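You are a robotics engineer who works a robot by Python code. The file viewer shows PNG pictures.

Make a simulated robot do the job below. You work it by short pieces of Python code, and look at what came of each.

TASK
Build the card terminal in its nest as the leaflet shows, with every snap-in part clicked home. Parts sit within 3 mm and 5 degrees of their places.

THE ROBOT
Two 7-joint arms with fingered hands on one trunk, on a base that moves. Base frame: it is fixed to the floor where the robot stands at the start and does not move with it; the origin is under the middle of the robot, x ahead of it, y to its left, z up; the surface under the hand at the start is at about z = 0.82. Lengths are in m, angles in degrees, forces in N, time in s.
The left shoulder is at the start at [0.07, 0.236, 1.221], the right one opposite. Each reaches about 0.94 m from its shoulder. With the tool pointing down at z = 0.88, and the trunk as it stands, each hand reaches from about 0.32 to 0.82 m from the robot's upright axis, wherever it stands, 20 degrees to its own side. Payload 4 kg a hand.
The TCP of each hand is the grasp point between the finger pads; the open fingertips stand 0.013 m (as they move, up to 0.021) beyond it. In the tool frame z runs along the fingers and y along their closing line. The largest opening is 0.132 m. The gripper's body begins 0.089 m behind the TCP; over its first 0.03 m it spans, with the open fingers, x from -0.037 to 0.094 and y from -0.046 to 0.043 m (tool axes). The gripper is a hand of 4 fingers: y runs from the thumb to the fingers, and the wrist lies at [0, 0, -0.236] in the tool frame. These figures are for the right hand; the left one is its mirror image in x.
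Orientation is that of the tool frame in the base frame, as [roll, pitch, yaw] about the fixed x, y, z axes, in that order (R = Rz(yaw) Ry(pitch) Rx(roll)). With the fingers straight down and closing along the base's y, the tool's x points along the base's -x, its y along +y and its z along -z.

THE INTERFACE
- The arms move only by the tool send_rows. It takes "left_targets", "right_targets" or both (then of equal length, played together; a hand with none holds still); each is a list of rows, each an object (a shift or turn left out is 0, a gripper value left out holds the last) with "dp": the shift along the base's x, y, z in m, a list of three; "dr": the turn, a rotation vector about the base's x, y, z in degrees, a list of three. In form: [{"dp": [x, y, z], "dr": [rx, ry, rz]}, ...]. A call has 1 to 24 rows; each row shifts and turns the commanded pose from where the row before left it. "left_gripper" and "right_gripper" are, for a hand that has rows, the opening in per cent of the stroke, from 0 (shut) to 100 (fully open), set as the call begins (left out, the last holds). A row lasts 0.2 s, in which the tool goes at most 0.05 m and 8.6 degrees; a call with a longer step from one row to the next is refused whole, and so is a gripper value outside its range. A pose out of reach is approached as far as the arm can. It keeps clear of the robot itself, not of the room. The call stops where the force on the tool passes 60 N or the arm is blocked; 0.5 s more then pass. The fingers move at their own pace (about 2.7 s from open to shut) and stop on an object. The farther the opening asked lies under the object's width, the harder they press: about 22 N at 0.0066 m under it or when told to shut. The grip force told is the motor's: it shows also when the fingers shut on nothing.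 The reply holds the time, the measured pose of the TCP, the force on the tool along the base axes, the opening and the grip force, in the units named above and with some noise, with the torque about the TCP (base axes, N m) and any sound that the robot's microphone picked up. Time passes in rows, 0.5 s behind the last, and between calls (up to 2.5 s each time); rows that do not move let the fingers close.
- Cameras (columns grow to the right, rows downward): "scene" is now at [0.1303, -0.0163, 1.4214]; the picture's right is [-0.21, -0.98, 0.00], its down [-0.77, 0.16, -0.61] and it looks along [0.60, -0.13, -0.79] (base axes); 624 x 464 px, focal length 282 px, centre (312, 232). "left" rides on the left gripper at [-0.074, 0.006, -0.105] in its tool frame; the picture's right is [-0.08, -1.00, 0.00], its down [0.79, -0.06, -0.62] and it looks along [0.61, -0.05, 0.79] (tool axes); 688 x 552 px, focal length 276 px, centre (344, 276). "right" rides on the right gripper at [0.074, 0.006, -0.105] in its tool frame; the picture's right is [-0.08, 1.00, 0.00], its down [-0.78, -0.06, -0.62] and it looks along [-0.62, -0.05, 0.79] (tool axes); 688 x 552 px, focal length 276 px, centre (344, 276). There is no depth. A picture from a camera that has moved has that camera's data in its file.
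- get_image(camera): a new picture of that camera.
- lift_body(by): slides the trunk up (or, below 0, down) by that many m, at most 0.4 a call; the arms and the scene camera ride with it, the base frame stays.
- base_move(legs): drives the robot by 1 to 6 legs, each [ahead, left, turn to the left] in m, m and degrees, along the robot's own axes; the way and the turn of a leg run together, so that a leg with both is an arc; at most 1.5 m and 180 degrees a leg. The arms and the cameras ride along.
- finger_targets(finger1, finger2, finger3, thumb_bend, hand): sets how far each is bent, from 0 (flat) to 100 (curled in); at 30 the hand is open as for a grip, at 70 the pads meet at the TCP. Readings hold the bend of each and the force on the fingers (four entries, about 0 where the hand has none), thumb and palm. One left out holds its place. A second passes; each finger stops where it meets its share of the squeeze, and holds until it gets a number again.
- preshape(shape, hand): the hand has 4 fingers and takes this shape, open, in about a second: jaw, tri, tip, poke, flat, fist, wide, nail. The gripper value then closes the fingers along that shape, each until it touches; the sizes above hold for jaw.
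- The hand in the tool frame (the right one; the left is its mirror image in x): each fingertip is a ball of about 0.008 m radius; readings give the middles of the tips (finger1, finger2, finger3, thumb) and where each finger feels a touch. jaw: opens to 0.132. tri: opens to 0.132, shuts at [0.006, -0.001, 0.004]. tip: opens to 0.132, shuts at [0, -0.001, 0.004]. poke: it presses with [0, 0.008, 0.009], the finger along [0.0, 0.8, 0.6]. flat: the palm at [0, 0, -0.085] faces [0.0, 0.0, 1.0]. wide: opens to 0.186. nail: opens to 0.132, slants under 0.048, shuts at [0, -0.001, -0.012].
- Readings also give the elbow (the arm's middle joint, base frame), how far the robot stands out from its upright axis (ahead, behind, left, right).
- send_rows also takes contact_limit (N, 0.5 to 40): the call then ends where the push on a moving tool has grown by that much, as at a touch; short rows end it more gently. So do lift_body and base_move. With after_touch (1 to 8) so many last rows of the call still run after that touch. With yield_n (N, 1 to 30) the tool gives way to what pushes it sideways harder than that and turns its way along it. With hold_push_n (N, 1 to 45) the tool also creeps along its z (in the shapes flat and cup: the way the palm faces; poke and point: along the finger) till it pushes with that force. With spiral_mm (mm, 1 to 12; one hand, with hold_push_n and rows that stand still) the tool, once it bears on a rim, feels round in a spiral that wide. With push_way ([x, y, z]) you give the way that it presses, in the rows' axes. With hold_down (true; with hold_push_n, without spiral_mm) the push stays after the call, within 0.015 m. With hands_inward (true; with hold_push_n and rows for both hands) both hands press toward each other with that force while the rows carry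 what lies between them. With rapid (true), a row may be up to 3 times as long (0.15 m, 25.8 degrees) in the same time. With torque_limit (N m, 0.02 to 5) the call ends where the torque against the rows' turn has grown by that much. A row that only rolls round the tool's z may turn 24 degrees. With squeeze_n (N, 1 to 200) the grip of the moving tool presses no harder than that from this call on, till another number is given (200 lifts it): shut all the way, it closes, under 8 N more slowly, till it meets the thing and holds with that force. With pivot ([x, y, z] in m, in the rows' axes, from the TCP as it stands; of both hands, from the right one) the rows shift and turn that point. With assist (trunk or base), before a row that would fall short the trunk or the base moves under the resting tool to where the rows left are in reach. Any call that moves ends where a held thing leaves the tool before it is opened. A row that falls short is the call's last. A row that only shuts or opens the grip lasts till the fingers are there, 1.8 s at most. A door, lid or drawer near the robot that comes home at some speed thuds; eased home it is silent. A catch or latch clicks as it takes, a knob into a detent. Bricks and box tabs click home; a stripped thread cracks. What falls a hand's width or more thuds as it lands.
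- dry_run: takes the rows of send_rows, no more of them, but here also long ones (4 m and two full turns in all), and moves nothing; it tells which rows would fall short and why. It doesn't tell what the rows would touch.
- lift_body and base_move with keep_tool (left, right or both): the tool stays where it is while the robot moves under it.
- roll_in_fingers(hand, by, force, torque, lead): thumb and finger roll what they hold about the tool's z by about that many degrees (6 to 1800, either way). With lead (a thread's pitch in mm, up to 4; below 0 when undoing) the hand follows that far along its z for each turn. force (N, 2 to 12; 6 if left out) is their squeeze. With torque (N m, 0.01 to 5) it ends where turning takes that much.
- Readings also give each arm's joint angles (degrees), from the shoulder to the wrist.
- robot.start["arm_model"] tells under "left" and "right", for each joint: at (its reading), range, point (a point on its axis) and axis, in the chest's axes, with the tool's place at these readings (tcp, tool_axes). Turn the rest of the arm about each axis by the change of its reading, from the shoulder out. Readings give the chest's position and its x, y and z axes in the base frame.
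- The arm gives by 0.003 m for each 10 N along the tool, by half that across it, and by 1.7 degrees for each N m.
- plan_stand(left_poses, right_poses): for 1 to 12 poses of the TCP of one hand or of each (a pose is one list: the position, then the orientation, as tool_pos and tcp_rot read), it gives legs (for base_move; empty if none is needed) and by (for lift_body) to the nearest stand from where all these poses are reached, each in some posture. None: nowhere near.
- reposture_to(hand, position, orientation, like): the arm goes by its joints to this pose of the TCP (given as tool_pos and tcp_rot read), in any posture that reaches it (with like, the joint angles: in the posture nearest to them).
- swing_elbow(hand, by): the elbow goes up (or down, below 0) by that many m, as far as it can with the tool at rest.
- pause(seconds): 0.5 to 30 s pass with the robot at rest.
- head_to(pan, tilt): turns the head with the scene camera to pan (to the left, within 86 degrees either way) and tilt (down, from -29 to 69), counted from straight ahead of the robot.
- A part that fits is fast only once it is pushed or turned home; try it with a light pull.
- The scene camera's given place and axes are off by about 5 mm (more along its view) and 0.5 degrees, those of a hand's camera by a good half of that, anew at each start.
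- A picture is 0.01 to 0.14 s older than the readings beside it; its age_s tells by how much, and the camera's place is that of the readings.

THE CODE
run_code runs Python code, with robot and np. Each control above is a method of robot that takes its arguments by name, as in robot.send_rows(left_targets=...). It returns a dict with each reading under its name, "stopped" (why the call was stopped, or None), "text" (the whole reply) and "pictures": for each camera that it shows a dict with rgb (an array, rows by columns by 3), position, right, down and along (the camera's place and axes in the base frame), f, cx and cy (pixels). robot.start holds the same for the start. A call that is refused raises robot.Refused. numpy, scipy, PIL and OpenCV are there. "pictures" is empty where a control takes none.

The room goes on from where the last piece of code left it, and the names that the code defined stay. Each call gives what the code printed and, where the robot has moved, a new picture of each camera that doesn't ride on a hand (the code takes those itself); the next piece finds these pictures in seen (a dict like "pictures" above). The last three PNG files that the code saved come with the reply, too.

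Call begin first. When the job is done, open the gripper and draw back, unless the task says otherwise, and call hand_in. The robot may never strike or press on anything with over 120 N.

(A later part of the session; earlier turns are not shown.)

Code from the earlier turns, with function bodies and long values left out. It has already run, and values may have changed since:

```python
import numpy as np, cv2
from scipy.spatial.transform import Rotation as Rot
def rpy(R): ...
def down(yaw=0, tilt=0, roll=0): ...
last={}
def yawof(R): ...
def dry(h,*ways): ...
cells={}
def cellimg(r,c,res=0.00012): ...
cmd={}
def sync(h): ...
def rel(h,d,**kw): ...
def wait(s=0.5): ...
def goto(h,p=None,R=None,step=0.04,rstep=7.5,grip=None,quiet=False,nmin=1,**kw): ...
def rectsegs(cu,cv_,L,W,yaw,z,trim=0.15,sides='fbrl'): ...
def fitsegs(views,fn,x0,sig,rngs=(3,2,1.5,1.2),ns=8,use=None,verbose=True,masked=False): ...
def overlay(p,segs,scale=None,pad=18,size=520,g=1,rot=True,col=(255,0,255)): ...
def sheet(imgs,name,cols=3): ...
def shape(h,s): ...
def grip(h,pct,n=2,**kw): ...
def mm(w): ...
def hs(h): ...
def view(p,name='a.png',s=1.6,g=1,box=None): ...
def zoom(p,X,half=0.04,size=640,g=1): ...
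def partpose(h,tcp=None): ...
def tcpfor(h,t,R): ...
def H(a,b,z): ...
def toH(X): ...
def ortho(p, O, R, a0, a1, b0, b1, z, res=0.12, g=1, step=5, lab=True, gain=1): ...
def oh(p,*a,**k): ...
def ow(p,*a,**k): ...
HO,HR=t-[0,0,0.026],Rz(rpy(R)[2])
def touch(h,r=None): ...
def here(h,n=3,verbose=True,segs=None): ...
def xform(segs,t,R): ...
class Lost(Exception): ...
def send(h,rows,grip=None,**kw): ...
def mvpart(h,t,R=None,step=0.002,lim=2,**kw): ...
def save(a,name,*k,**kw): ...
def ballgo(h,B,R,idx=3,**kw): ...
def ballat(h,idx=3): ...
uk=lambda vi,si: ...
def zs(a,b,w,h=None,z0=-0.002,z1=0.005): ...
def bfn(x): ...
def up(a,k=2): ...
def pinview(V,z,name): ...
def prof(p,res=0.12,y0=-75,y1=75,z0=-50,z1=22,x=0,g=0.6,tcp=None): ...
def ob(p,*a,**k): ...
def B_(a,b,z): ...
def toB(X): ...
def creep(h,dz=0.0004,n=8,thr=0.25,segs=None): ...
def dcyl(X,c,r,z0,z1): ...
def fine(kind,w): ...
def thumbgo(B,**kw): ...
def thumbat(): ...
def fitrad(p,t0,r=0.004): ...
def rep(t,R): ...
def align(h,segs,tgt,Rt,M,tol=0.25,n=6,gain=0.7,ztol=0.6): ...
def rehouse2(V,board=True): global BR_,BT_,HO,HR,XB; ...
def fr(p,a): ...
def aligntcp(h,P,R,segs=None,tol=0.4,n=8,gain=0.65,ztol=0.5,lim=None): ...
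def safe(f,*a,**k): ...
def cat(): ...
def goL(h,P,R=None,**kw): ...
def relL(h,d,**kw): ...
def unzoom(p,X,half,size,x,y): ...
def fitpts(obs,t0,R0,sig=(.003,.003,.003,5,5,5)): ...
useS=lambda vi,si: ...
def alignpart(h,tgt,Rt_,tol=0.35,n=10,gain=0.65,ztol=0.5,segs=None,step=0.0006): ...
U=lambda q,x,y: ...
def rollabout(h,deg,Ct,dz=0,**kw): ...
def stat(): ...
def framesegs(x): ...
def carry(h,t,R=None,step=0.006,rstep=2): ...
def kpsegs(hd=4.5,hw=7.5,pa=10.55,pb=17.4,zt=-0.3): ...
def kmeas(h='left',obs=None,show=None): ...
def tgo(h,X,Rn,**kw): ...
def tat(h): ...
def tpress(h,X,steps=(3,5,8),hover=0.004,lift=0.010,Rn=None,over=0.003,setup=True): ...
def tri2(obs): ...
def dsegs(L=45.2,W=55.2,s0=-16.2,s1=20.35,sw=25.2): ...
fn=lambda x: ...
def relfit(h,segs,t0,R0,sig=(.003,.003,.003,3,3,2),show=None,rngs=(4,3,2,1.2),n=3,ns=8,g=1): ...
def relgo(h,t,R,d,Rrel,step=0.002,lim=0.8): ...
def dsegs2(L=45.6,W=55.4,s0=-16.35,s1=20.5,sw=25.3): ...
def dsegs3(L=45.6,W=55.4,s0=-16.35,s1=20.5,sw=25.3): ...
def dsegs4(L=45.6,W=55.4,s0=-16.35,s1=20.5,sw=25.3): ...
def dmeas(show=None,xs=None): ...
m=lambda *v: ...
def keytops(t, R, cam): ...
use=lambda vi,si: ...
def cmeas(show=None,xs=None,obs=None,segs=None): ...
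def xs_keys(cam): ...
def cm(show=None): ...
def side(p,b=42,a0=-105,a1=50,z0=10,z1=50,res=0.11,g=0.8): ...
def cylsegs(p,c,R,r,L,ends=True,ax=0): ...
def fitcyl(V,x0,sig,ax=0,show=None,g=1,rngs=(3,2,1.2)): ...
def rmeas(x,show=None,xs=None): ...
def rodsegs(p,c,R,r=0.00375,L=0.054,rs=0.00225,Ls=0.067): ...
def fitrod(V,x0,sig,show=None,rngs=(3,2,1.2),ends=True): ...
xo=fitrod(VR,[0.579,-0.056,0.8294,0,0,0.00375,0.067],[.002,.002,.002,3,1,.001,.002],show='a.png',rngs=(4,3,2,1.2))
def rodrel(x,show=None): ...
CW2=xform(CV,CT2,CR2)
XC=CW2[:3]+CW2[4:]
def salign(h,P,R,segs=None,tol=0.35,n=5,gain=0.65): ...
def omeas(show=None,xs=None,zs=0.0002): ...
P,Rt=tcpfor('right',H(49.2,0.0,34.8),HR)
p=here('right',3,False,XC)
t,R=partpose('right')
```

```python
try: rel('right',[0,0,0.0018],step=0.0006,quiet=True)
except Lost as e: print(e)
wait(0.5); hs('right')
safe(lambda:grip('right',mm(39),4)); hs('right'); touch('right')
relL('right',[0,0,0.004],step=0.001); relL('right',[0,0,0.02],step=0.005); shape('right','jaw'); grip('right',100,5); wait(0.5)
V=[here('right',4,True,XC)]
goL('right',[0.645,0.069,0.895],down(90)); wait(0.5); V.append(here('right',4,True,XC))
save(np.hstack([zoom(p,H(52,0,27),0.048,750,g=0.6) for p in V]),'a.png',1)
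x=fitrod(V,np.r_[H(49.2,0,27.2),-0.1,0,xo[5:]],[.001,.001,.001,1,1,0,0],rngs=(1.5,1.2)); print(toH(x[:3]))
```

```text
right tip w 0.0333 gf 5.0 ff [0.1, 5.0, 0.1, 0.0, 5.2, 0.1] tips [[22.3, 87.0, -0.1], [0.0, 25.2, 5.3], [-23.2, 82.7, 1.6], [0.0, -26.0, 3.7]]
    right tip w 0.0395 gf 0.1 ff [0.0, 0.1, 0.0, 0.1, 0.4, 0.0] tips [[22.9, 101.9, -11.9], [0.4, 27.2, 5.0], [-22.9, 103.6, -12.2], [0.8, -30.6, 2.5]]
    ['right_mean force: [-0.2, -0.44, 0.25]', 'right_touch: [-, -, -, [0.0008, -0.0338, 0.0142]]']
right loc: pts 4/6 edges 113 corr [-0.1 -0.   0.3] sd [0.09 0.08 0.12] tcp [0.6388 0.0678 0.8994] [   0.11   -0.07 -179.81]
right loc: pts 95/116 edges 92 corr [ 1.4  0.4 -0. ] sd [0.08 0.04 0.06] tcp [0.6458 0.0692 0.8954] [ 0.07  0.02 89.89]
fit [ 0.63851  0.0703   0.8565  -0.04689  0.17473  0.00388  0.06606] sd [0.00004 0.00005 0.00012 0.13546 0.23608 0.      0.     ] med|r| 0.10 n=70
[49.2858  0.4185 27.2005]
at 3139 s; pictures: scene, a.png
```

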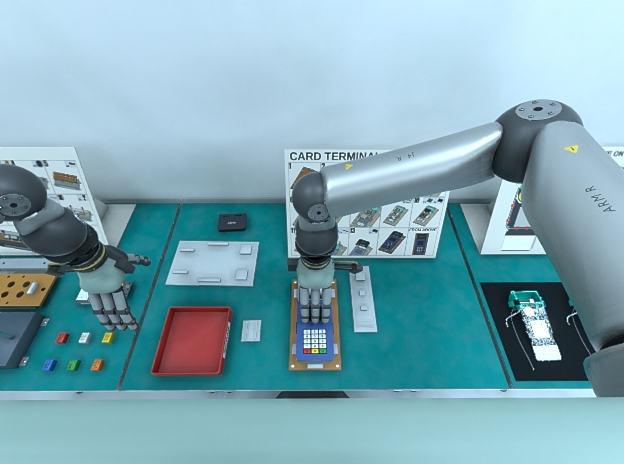

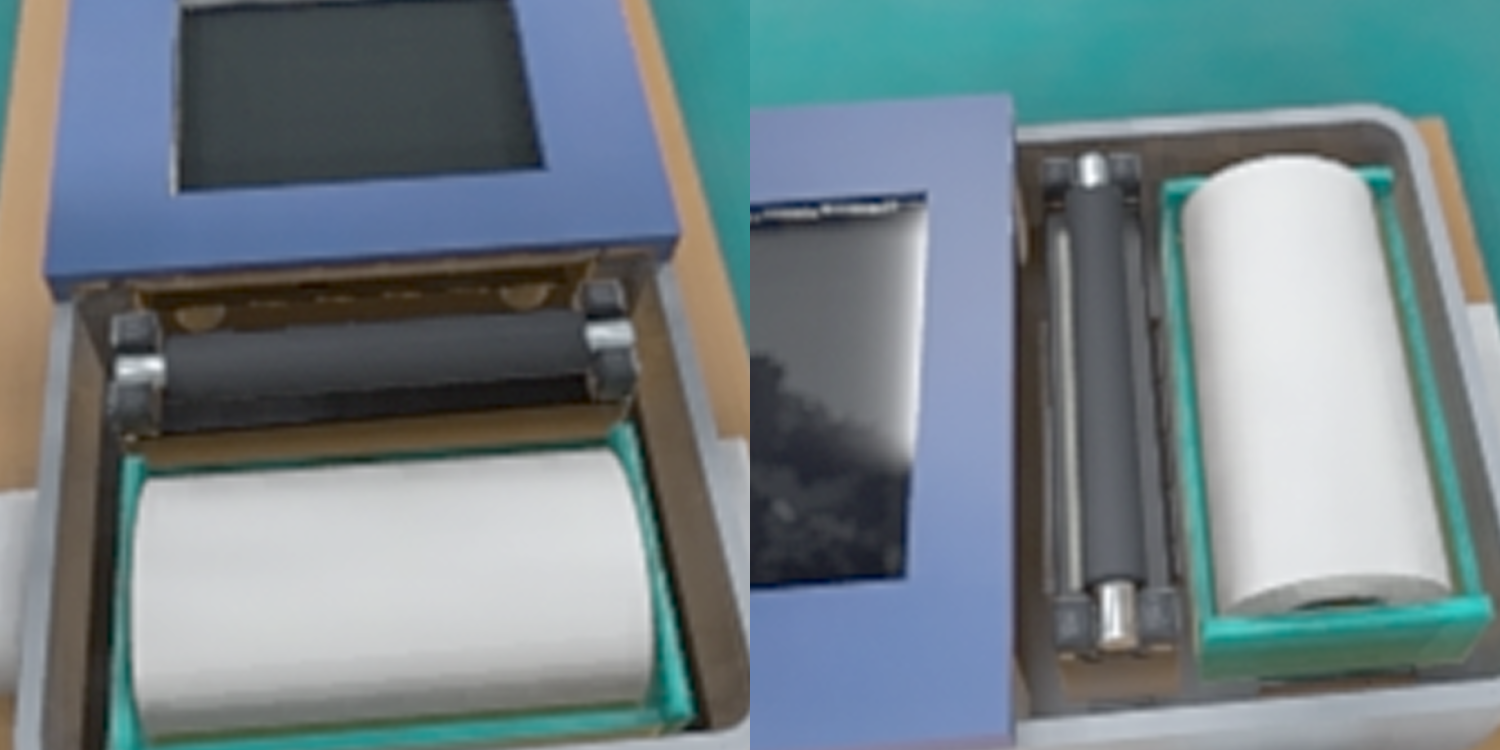

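```python
goL('right',[0.64,0.09,0.90],down(0,0,8)); tpress('right',H(49.3,0,31.1),steps=(3,6,10),Rn=down(0,0,8),lift=0.02)
```

```text
hover at [49.8  0.4 34.6] want [49.3  0.  31.1]
   >> stopped in row 9 (right hand): the force on the tool changed by as much as was asked; the commanded pose now lies on the row's line, as far along as the tool got
touch: nail [49.2  0.7 31.4] [0.0, 0.0, 0.1, 0.0, 0.1, 0.0]
    []
   >> heard: snap
F 3 tcp [48.6 40.8 50.1]
    ['right_mean force: [-0.09, -0.31, 2.25]', 'right_touch: [-, -, -, [-0.0007, -0.0447, 0.0124]]']
end: nail [48.6 -0.3 29.8] [0.0, 0.0, 0.1, 0.0, 2.6, 0.0] clicked True
at 3156 s; pictures: scene
```

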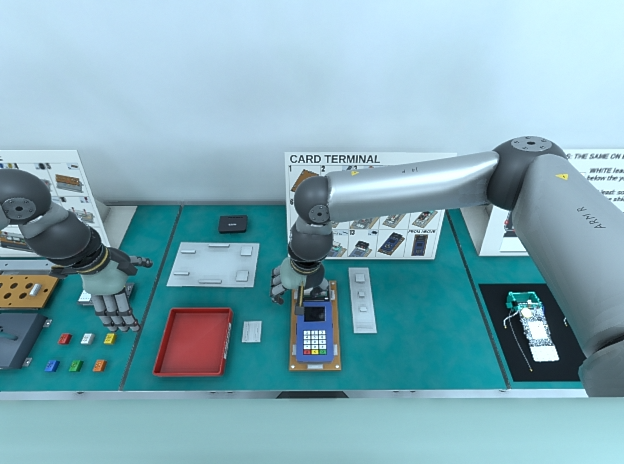

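```python
relL('right',[0,0,0.02]); grip('right',100,5)
goL('right',[0.62,-0.03,0.915],down(45)); goL('right',[0.645,-0.115,0.895],down(90))
goL('left',[0.72,0.36,0.93],down(90))
VB=[]
for P,y in [([0.84,0.33,0.91],90),([0.86,0.32,0.905],135),([0.87,0.32,0.90],180),([0.82,0.32,0.89],180)]:
    goL('left',P,down(y)); wait(0.5); VB.append(here('left',4))
Xb=[0.893,0.321,0.830]
save(np.hstack([zoom(p,Xb,0.065,750,g=0.55) for p in VB[:2]]),'a.png',1)
save(np.hstack([zoom(p,Xb,0.065,750,g=0.55) for p in VB[2:]]),'b.png',1)
```

```text
left loc: pts 2/4 edges 0 corr [-0.1 -0.2  0. ] sd [0.46 0.5  0.73] tcp [0.8403 0.3284 0.9097] [-0.1 -0.2 90. ]
left loc: pts 1/3 edges 0 corr [-0.4 -0.1 -0.2] sd [0.49 0.43 0.72] tcp [0.8598 0.3209 0.9059] [  0.2   0.1 135. ]
left loc: pts 0/3 edges 0 corr [-0.1 -0.1 -0.1] sd [0.74 0.72 0.77] tcp [0.8701 0.3193 0.9006] [   0.1   -0.3 -179.9]
left loc: pts 4/7 edges 0 corr [-0.2  0.2 -0.3] sd [0.6  0.34 0.6 ] tcp [0.8202 0.3194 0.8904] [  -0.     0.3 -179.9]
at 3174 s; pictures: scene, a.png, b.png
```

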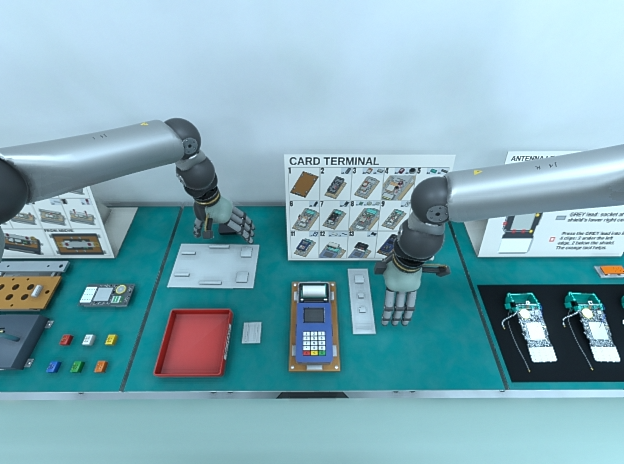

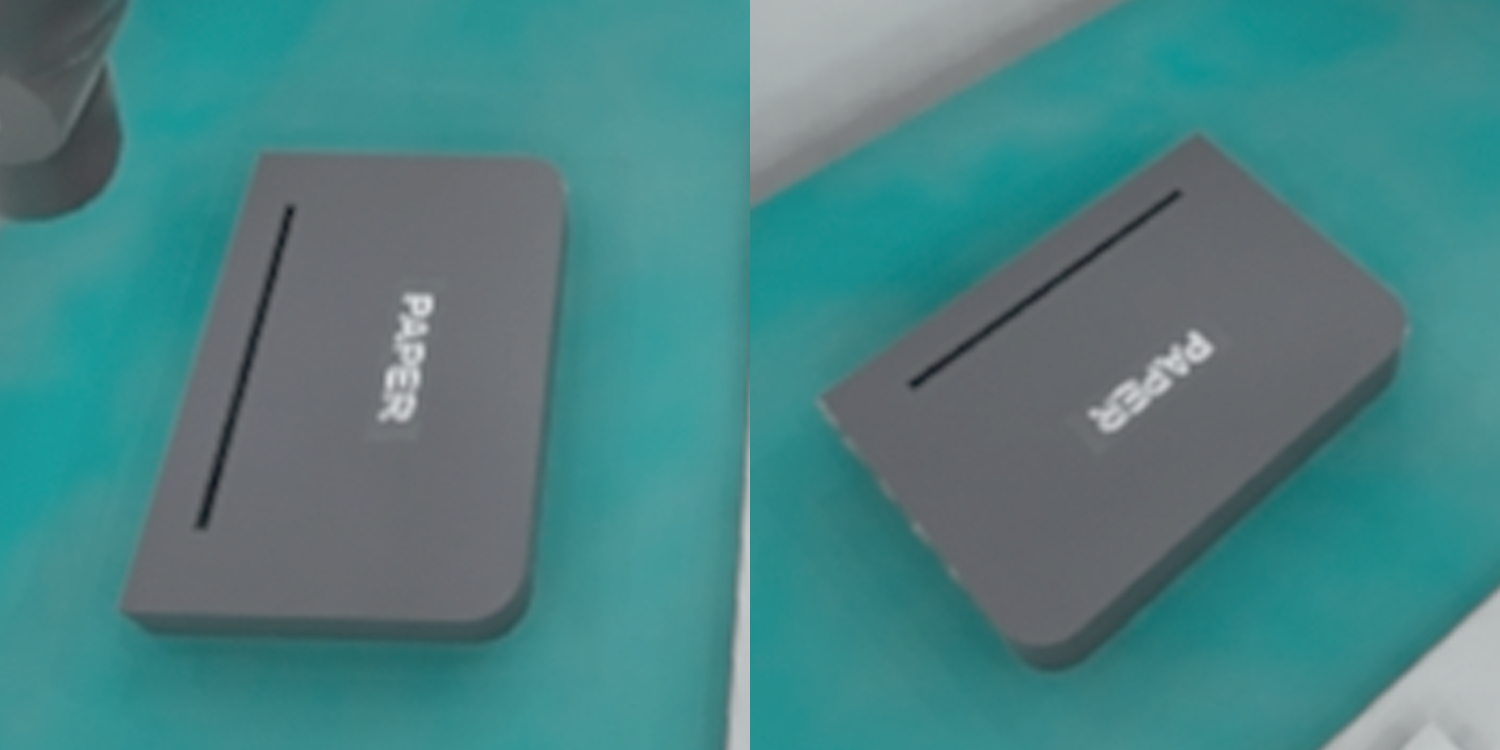

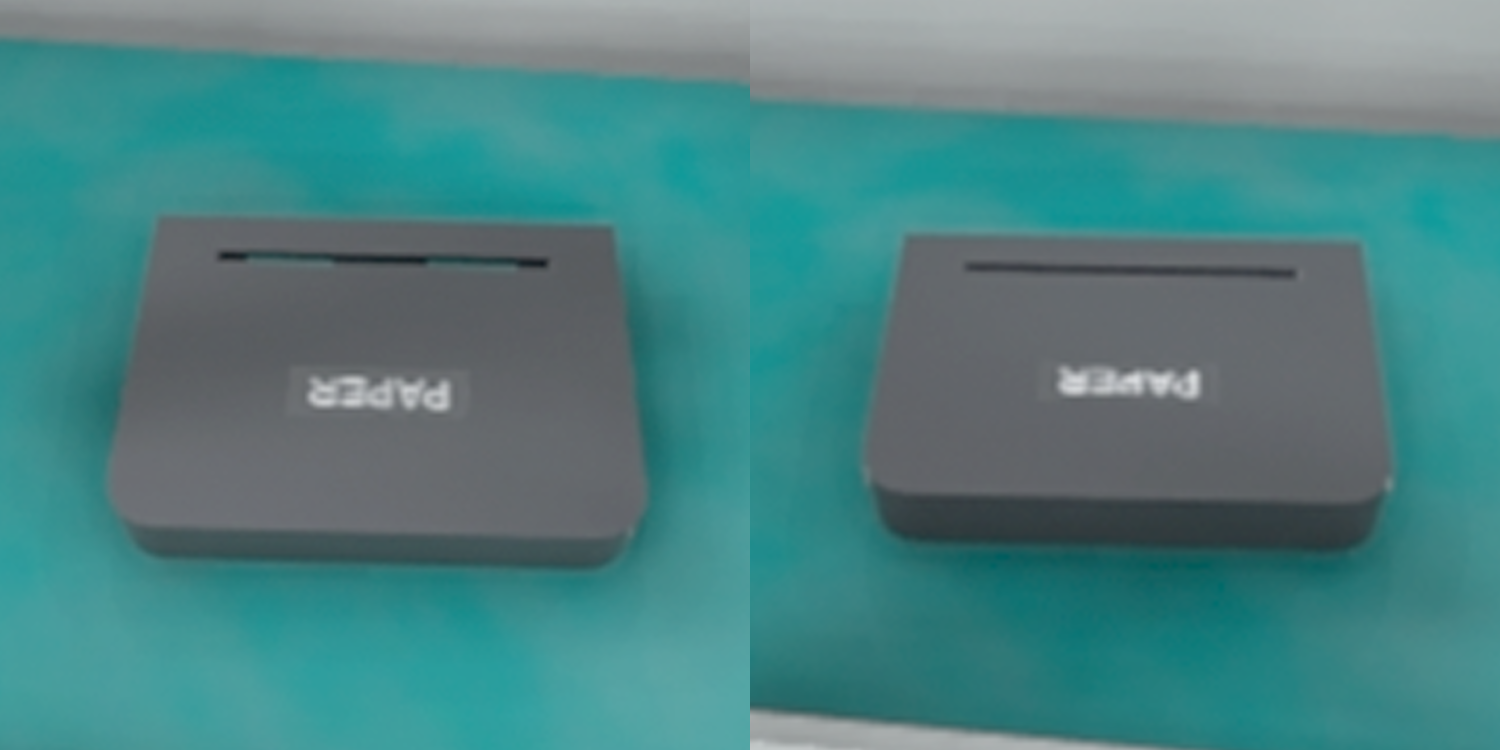

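```python
import inspect
print(cells.keys())
ks=sorted(cells.keys())
sheet([cellimg(*ks[-1]),cellimg(*ks[-2])],'a.png')
sheet([v['rgb'] for v in VB[-2:]],'b.png')
print([ (k, type(v)) for k,v in VB[-1].items()])
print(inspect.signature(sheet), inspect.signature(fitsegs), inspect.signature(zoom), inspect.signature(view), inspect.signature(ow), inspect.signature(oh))
```

```text
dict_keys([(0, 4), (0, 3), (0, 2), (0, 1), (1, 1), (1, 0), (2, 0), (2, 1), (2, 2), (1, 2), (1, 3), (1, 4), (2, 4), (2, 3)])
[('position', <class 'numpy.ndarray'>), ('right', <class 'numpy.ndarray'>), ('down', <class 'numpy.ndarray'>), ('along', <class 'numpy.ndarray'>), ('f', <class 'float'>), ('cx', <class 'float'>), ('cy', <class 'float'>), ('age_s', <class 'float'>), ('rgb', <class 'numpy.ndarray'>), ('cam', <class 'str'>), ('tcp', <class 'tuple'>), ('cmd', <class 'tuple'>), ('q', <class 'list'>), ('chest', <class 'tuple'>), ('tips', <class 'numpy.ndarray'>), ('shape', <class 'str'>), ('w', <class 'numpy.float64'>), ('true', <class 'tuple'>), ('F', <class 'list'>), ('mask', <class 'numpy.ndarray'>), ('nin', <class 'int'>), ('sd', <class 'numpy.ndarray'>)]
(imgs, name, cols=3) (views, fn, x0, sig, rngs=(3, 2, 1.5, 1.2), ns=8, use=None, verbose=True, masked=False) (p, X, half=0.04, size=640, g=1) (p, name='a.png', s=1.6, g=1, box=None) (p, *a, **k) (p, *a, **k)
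at 3174 s; pictures: a.png, b.png
```

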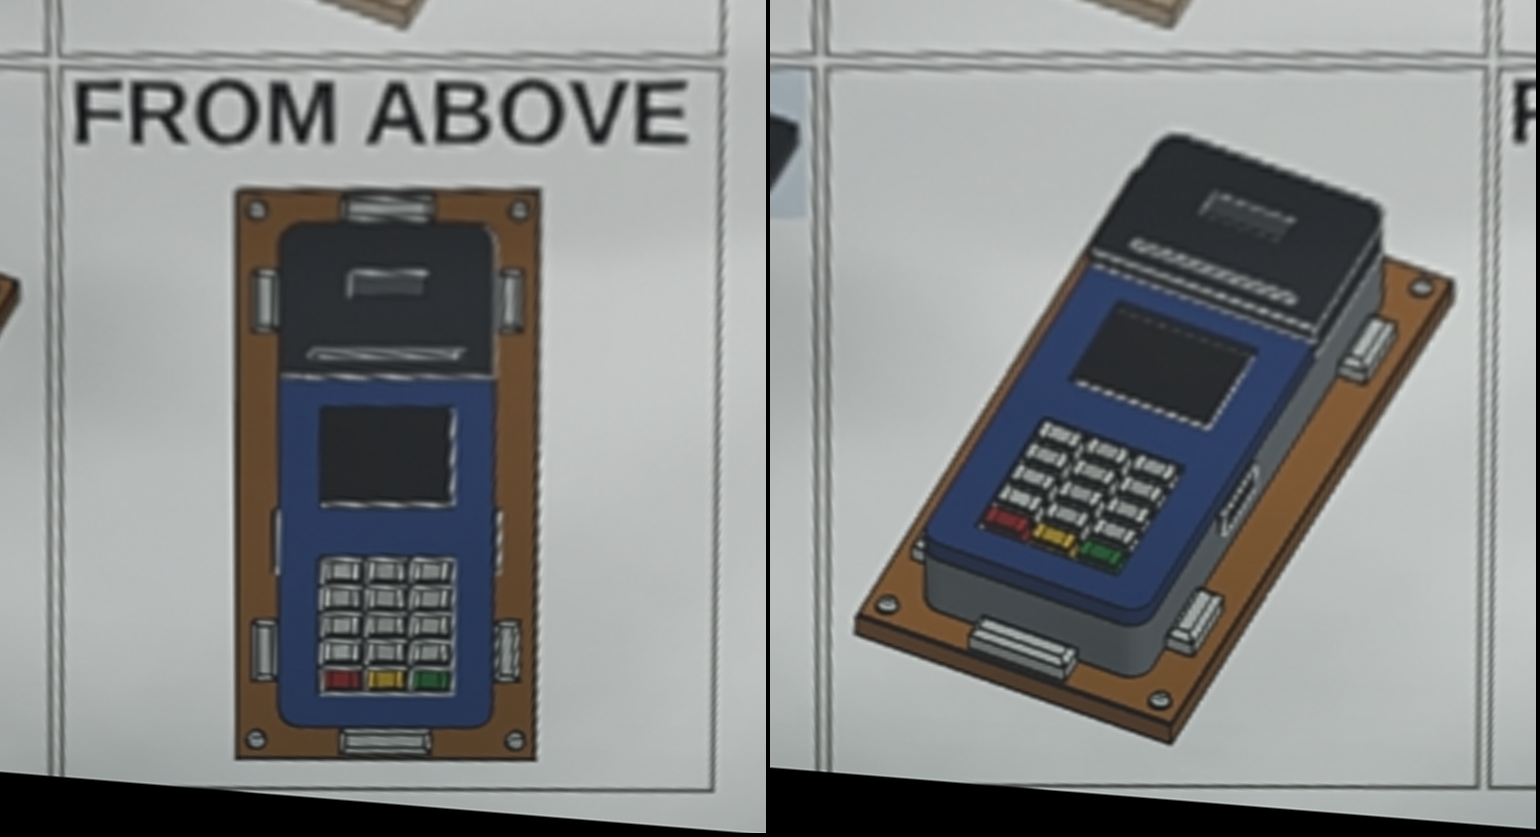

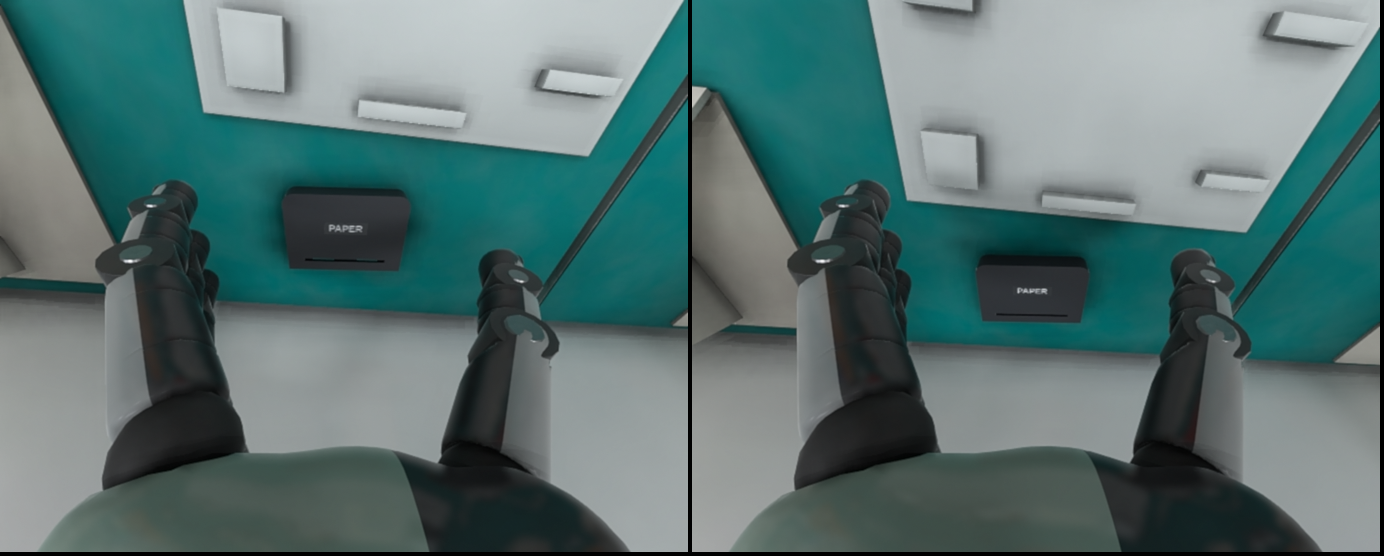

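```python
for v in VB: print(v['true'][0].round(4), yawof(v['true'][1]).round(1), v['nin'], v['sd'].round(2) if hasattr(v['sd'],'round') else v['sd'], v['cmd'][0].round(4))
ims=[ortho(v,np.array([0.893,0.321,0.835]),np.eye(3),-50,50,-60,60,0,res=0.18,g=0.6) for v in VB]
sheet(ims,'a.png',cols=2)
sheet([zoom(v,np.array([0.893,0.321,0.830]),half=0.065,size=640,g=0.55) for v in VB],'b.png',cols=2)
```

```text
[0.8403 0.3284 0.9097] [-0.1 -0.2 90. ] 2 [0.46 0.5  0.73] [0.84 0.33 0.91]
[0.8598 0.3209 0.9059] [  0.2   0.1 135. ] 1 [0.49 0.43 0.72] [0.86  0.32  0.905]
[0.8701 0.3193 0.9006] [   0.1   -0.3 -179.9] 0 [0.74 0.72 0.77] [0.87 0.32 0.9 ]
[0.8202 0.3194 0.8904] [  -0.     0.3 -179.9] 4 [0.6  0.34 0.6 ] [0.82 0.32 0.89]
at 3174 s; pictures: a.png, b.png
```

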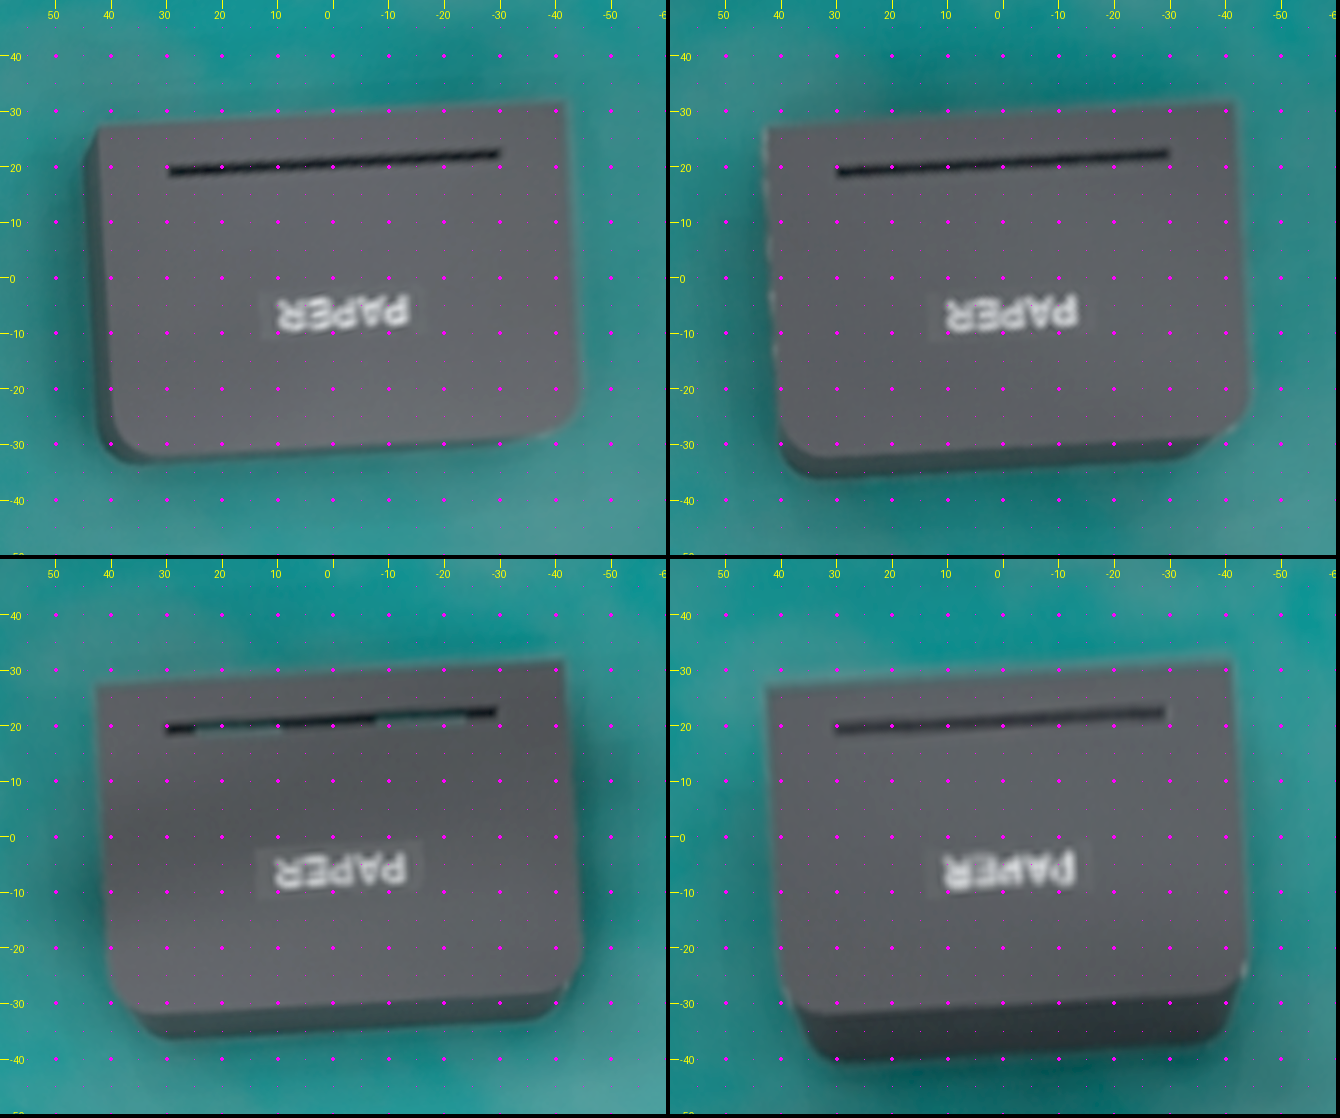

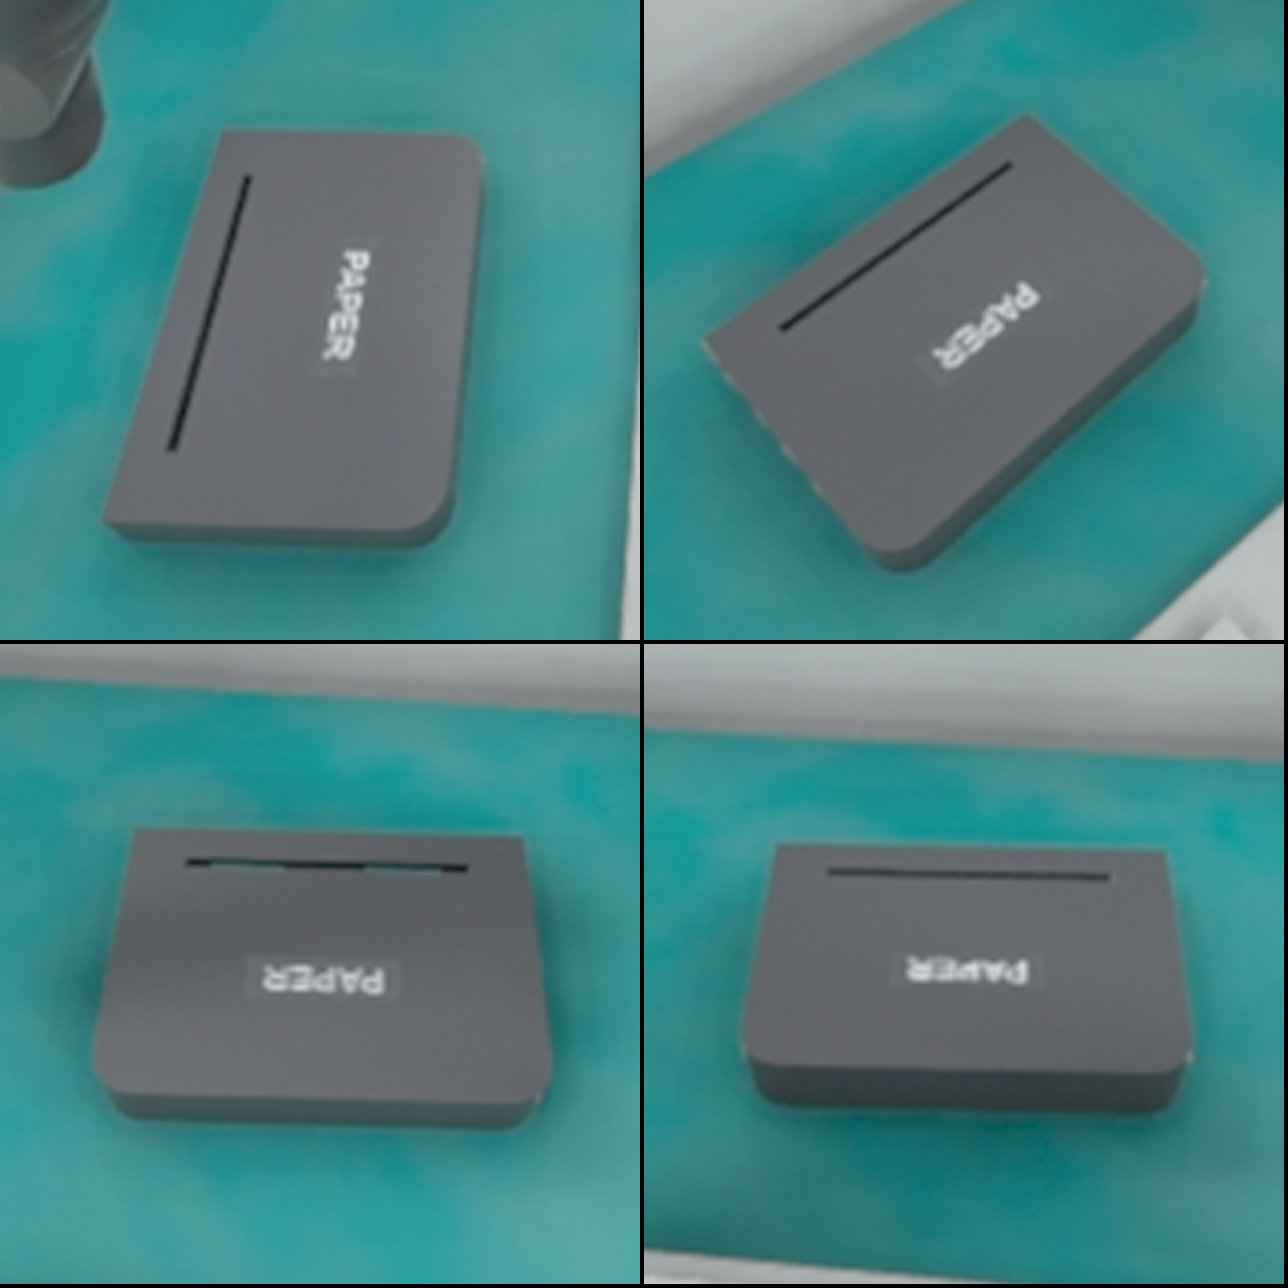

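```python
print(type(CW2),len(CW2),CW2[:2])
print(rectsegs(0,0,0.06,0.084,0,0))
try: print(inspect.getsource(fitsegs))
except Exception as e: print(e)
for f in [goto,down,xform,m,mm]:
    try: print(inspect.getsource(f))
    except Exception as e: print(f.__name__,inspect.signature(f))
```

```text
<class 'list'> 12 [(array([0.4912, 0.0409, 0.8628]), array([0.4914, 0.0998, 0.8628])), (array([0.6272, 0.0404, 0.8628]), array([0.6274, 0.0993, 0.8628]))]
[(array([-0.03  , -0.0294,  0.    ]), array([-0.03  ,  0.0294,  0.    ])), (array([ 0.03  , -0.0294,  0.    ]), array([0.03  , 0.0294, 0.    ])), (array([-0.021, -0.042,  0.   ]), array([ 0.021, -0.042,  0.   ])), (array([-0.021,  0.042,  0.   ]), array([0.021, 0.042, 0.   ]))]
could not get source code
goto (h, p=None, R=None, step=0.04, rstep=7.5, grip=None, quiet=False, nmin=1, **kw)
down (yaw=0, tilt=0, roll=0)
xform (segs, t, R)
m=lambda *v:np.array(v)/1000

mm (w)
at 3174 s; pictures: none, as the robot has not moved
```

```python
def pcsegs(L=59.7,W=84,sx=-21,sk=None):
    S=[(m(-L/2,-W/2+3,0),m(-L/2,W/2-3,0)),
       (m(-L/2+2,-W/2,0),m(L/2-10,-W/2,0)),(m(-L/2+2,W/2,0),m(L/2-10,W/2,0))]
    if sk is None: S+=[(m(L/2,-W/2+10,0),m(L/2,W/2-10,0))]
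    else: S+=[(m(L/2,-W/2+10,-sk),m(L/2,W/2-10,-sk))]
    return S
def Rz(a): return Rot.from_euler('z',a,degrees=True).as_matrix()
for i,v in enumerate(VB):
    S=lambda x:xform(pcsegs(59.7,84,sk=x[4]*1e3),x[:3],Rz(x[3]))
    x=fitsegs([v],S,np.r_[0.893,0.3202,0.835,183,0.012],(0.002,0.002,0.001,2,0.003),verbose=False)
    print(i,x.round(4))
fn=lambda x:xform(pcsegs(x[5]*1e3,x[6]*1e3,sk=x[4]*1e3),x[:3],Rz(x[3]))
x=fitsegs(VB[1:],fn,np.r_[0.893,0.3202,0.835,183,0.012,0.0597,0.084],(0.002,0.002,0.002,2,0.003,0.001,0.0005))
print(x.round(4))
sheet([overlay(v,fn(x),size=640,g=0.55) for v in VB],'a.png',cols=2)
```

```text
0 [  0.8925   0.3201   0.8357 183.0753   0.0121]
1 [  0.8908   0.3212   0.838  183.1604   0.0113]
2 [  0.8913   0.3199   0.8372 183.0408   0.0117]
3 [  0.8919   0.3202   0.8358 183.0711   0.0131]
fit [  0.89296   0.32015   0.83429 183.0767    0.01244   0.06064   0.08542] sd [0.00015 0.00007 0.00029 0.11525 0.00048 0.0003  0.00022] med|r| 0.18 n=96
[  0.893    0.3201   0.8343 183.0767   0.0124   0.0606   0.0854]
at 3174 s; pictures: a.png
```

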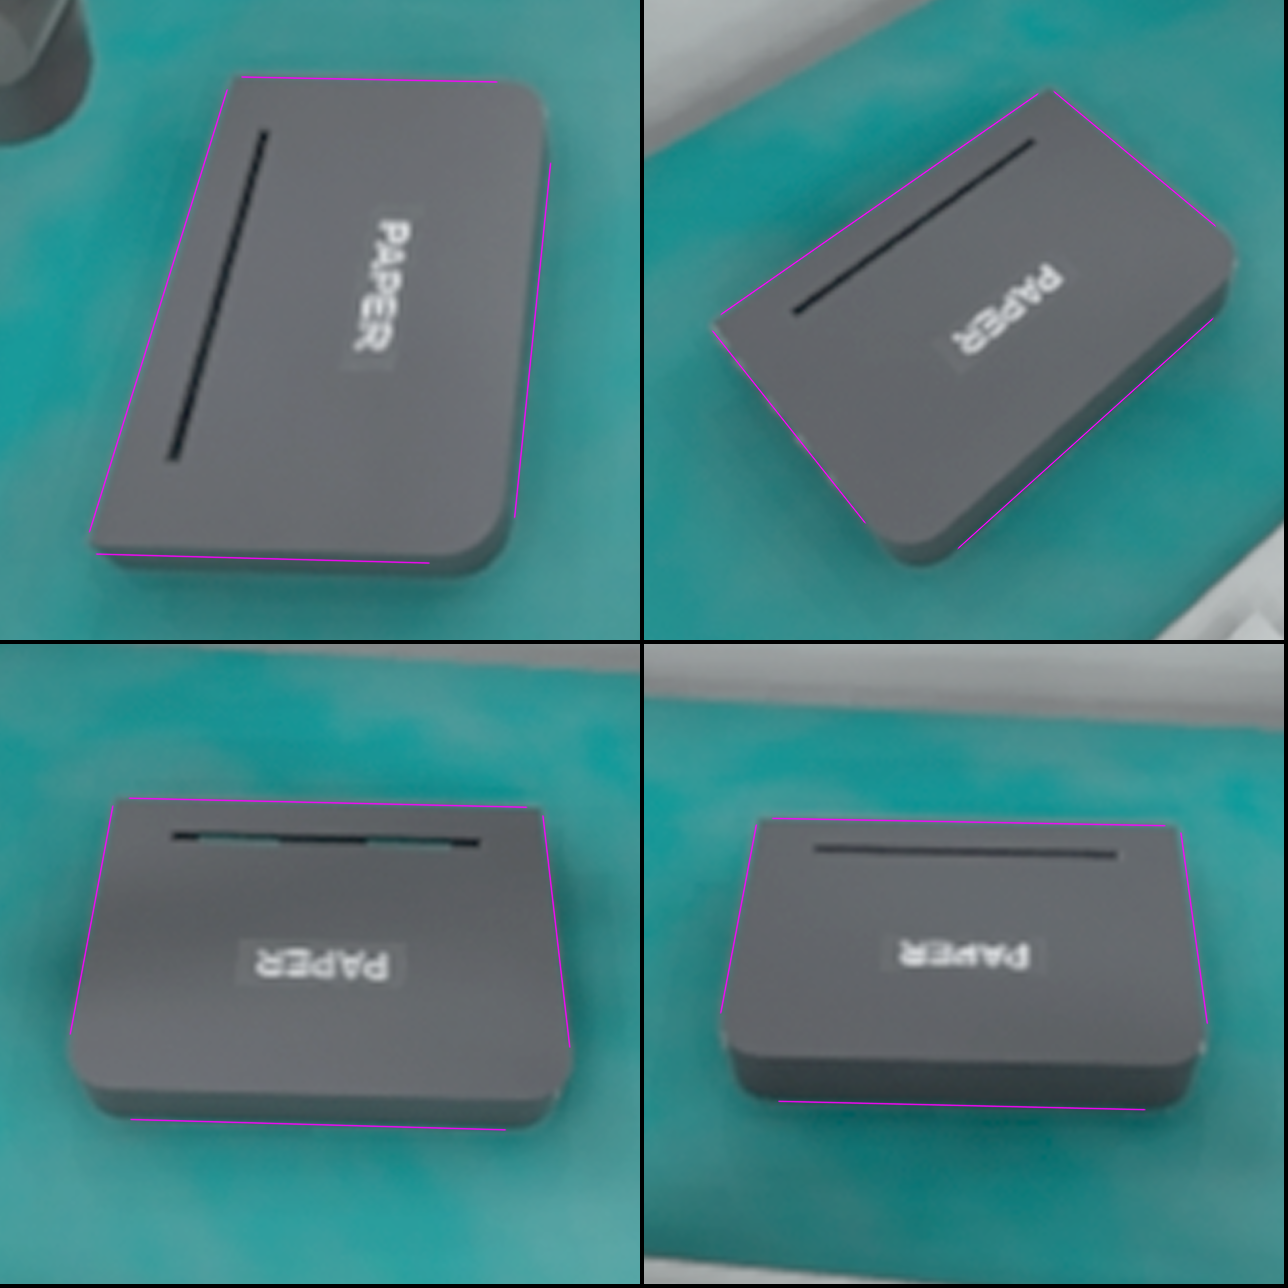

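```python
PC=pcsegs(60.3,85.0,sk=12.4)
tC=np.array([0.893,0.3201,0.835]); RC=Rz(183.08)
print(dry('left',((0.893,0.320,0.875),down(183)),((0.893,0.320,0.835),down(183)),((0.893,0.320,0.89),down(183)),((0.72,0.31,0.90),down(183)),((0.70,0.30,0.90),down(90)),((0.68,0.28,0.90),down(0)),((0.657,0.07,0.91),down(0)),((0.657,0.07,0.865),down(0))))
print(last['left_joints'] if 'left_joints' in last else [k for k in last.keys()])
print(robot.start['arm_model']['left'])
```

```text
every row is in reach
left fingertips at the last pose, as now bent (base frame): [[0.694, 0.0, 0.858], [0.672, 0.005, 0.859], [0.65, 0.01, 0.859], [0.64, -0.142, 0.86]]
{'stopped': None, 'text': 'every row is in reach\nleft fingertips at the last pose, as now bent (base frame): [[0.694, 0.0, 0.858], [0.672, 0.005, 0.859], [0.65, 0.01, 0.859], [0.64, -0.142, 0.86]]', 'every row is in reach': '', 'left fingertips at the last pose, as now bent (base frame)': [[0.694, 0.0, 0.858], [0.672, 0.005, 0.859], [0.65, 0.01, 0.859], [0.64, -0.142, 0.86]], 'pictures': {}}
['stopped', 'text', 'time', 'left_tool_pos', 'left_tcp_rot', 'left_wrist_force', 'left_wrist_torque', 'left_grip_width', 'left_gripper_force', 'left_shape', 'left_bend', 'left_finger forces', 'left_fingertips', 'left_joint angles', 'left_elbow', 'right_tool_pos', 'right_tcp_rot', 'right_wrist_force', 'right_wrist_torque', 'right_grip_width', 'right_gripper_force', 'right_shape', 'right_bend', 'right_finger forces', 'right_fingertips', 'right_joint angles', 'right_elbow', 'trunk travel left (down, up)', 'robot x, y, heading', 'stands out', 'chest position', 'chest axes', 'head pan, tilt', 'arm_model', "right joints allow a turn about the tool's z of", 'taken', "left joints allow a turn about the tool's z of", 'left_mean force', 'right_mean force',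 'left hand out of reach, approached as far as the arm can', 'right_touch', 'stopped in row 7 (right hand)', 'left_touch', 'stopped in row 11 (left hand)', 'stopped in row 6 (left hand)', 'heard', 'stopped in row 8 (left hand)', 'stopped in row 15 (left hand)', 'stopped in row 7 (left hand)', 'right hand out of reach, approached as far as the arm can', 'stopped in row 9 (left hand)', 'stopped in row 5 (right hand)', 'stopped in row 8 (right hand)', 'stopped in row 4 (right hand)', 'stopped in row 4 (left hand)', 'stopped in row 5 (left hand)', 'stopped in row 3 (left hand)', 'stopped in row 9 (right hand)', 'stopped in row 10 (left hand)', 'stopped in row 12 (right hand)', 'stopped in row 3 (right hand)', 'stopped in row 6 (right hand)', 'stopped in row 10 (right hand)', 'stopped in row 2 (left hand)', 'stopped in row 17 (right hand)']
{'at': [134.57, 33.71, -108.25, 112.51, -83.69, 36.41, -105.14], 'range': [[-66.0, 170.0], [-23.0, 147.0], [-147.0, 147.0], [2.0, 144.0], [-84.0, 84.0], [-115.0, 115.0], [-172.0, 172.0]], 'point': [[0.0659, 0.1625, 0.0005], [0.0659, 0.2358, 0.0005], [0.1274, 0.2936, 0.0615], [0.2897, 0.4038, 0.2086], [0.4046, 0.1464, 0.2031], [0.4499, 0.1586, 0.1402], [0.4502, 0.1585, 0.0852]], 'axis': [[0.0, -1.0, 0.0002], [-0.7041, 0.0002, 0.7101], [-0.5907, -0.5551, -0.5856], [0.5453, 0.2603, -0.7968], [-0.7733, -0.2104, -0.5981], [-0.2614, 0.9652, -0.0016], [-0.0057, 0.0001, 1.0]], 'slides': [False, False, False, False, False, False, False], 'tcp': [0.4513, 0.1585, -0.0962], 'tool_axes': [[-1.0, -0.0003, -0.0057], [-0.0003, 1.0, -0.0001], [0.0057, -0.0001, -1.0]]}
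at 3174 s; pictures: scene
```

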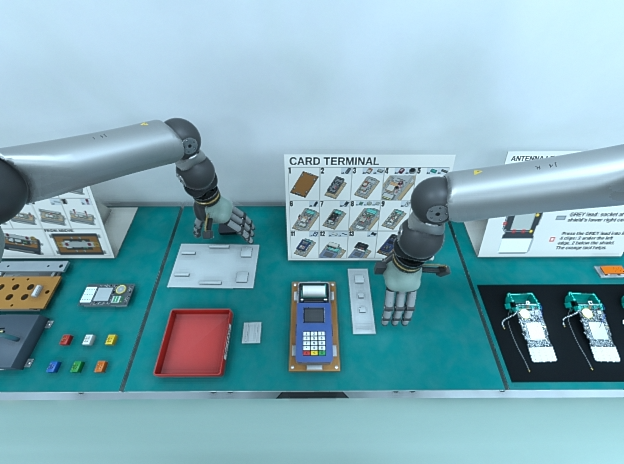

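```python
print(last['left_joint angles'])
grip('left',mm(112),6)
goto('left',np.array([0.893,0.320,0.885]),down(183.08),step=0.015,quiet=True)
goto('left',np.array([0.893,0.320,0.865]),down(183.08),step=0.006,quiet=True,contact_limit=2); wait(0.6)
p,t,R=relfit('left',PC,tC,RC,sig=(.003,.003,.001,1,1,2),show='a.png',g=0.55)
print(p['tips']*1e3, last['left_joint angles'], last['left_grip_width'])
view(p,'b.png',g=0.7)
```

```text
[81.3, 36.3, -101.8, 79.8, -71.7, -4.2, 43.7]
   part [0.8922 0.3193 0.8351] [   0.7   -0.4 -177.1] | tcp in part [-0.3   0.01 29.1 ] hand [-0.8  0.1  0.1]
[[-23.1  63.8   5.7]
 [  0.   64.    6.3]
 [ 22.9  64.    3.9]
 [ -0.9 -66.    3.1]] [79.2, 22.3, -104.2, 49.8, -69.6, 3.7, 32.5] 0.1118
at 3180 s; pictures: scene, a.png, b.png
```

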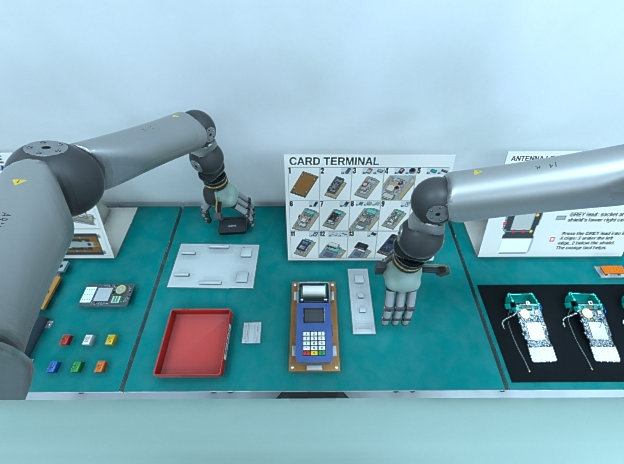

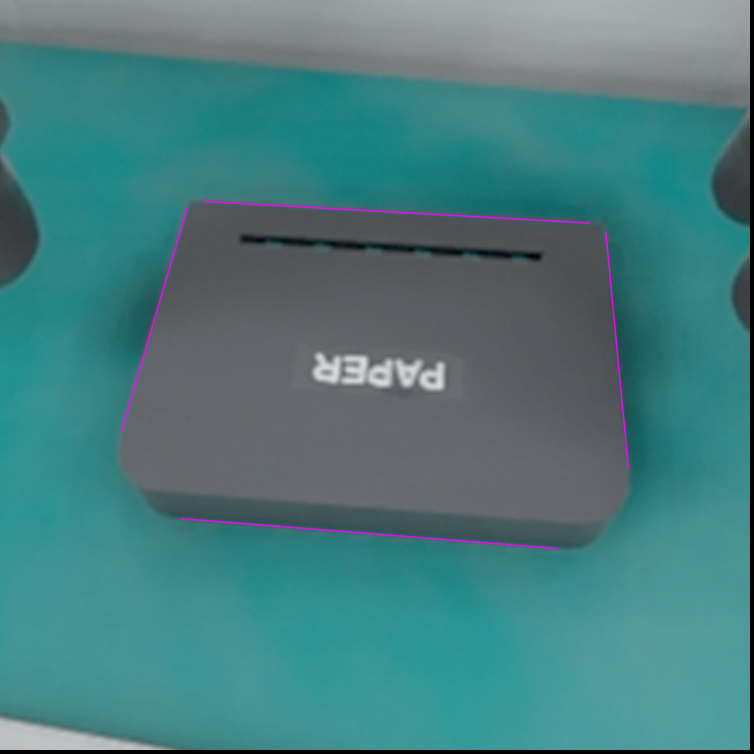

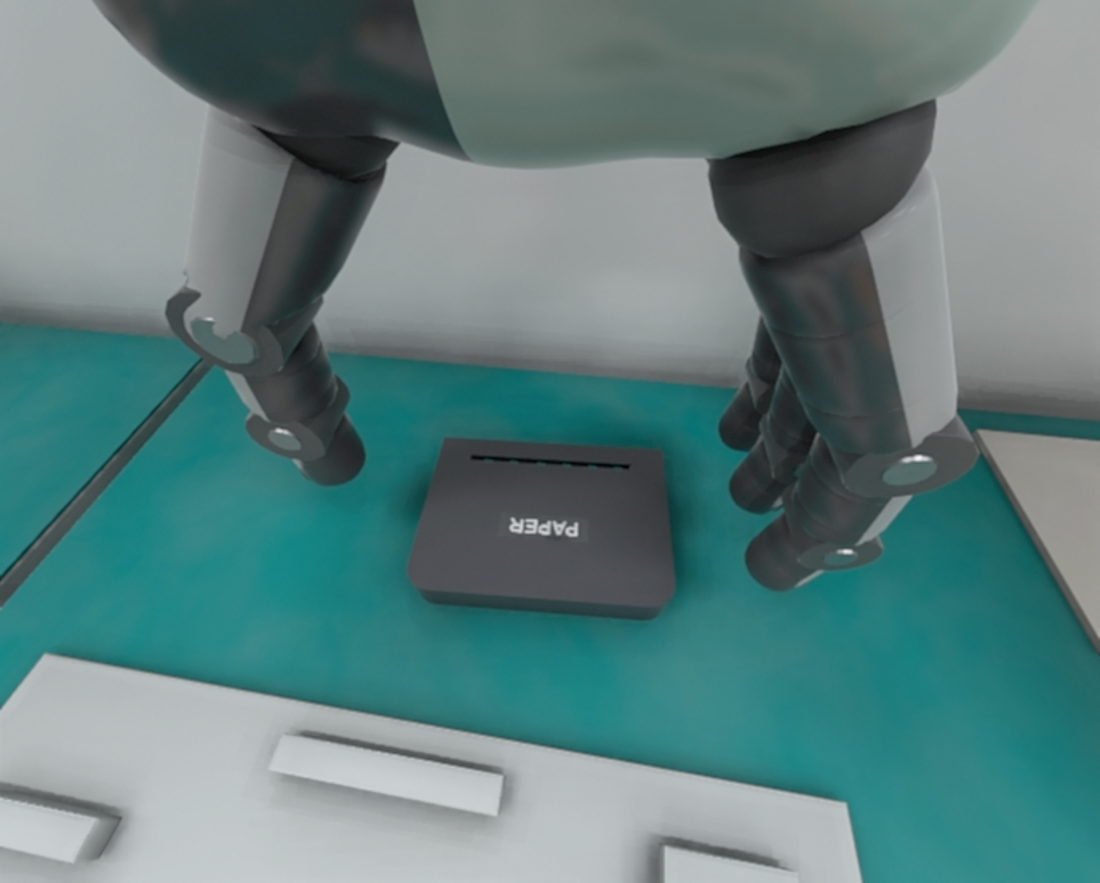

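```python
tC,RC=t,Rz(np.degrees(np.arctan2(R[1,0],R[0,0])))
grip('left',mm(98),6)
relgo('left',tC,RC,(-2,1,17),down(0),step=0.003,lim=1.5)
p,t,R=relfit('left',PC,tC,RC,sig=(.002,.002,.0005,.3,.3,1),show='a.png',g=0.55)
print((p['tips']*1e3).round(1), last['left_grip_width'])
tC,RC=t,Rz(np.degrees(np.arctan2(R[1,0],R[0,0])))
r=relgo('left',tC,RC,(-2,1,4),down(0),step=0.002,lim=1.2)
print(r['ok'],last['left_finger forces'])
p=here('left',3,False); print('tcp in part',(RC.T@(cmd['left'][0]-tC)*1e3).round(2),cmd['left'][0])
view(p,'b.png',g=0.7)
```

```text
part [0.8931 0.3206 0.835 ] [   0.3    0.  -177. ] | tcp in part [-1.78  1.31 17.4 ] hand [-0.5  0.4  0.1]
[[-22.8  56.8   5. ]
 [ -0.1  56.9   5.2]
 [ 22.9  55.6   5.8]
 [  0.1 -58.5   4.2]] 0.0987
True [0.0, 0.0, 0.0, 0.0, 0.0, 0.0]
tcp in part [-2.22  2.16  2.99] [0.8954 0.3186 0.838 ]
at 3187 s; pictures: scene, a.png, b.png
```

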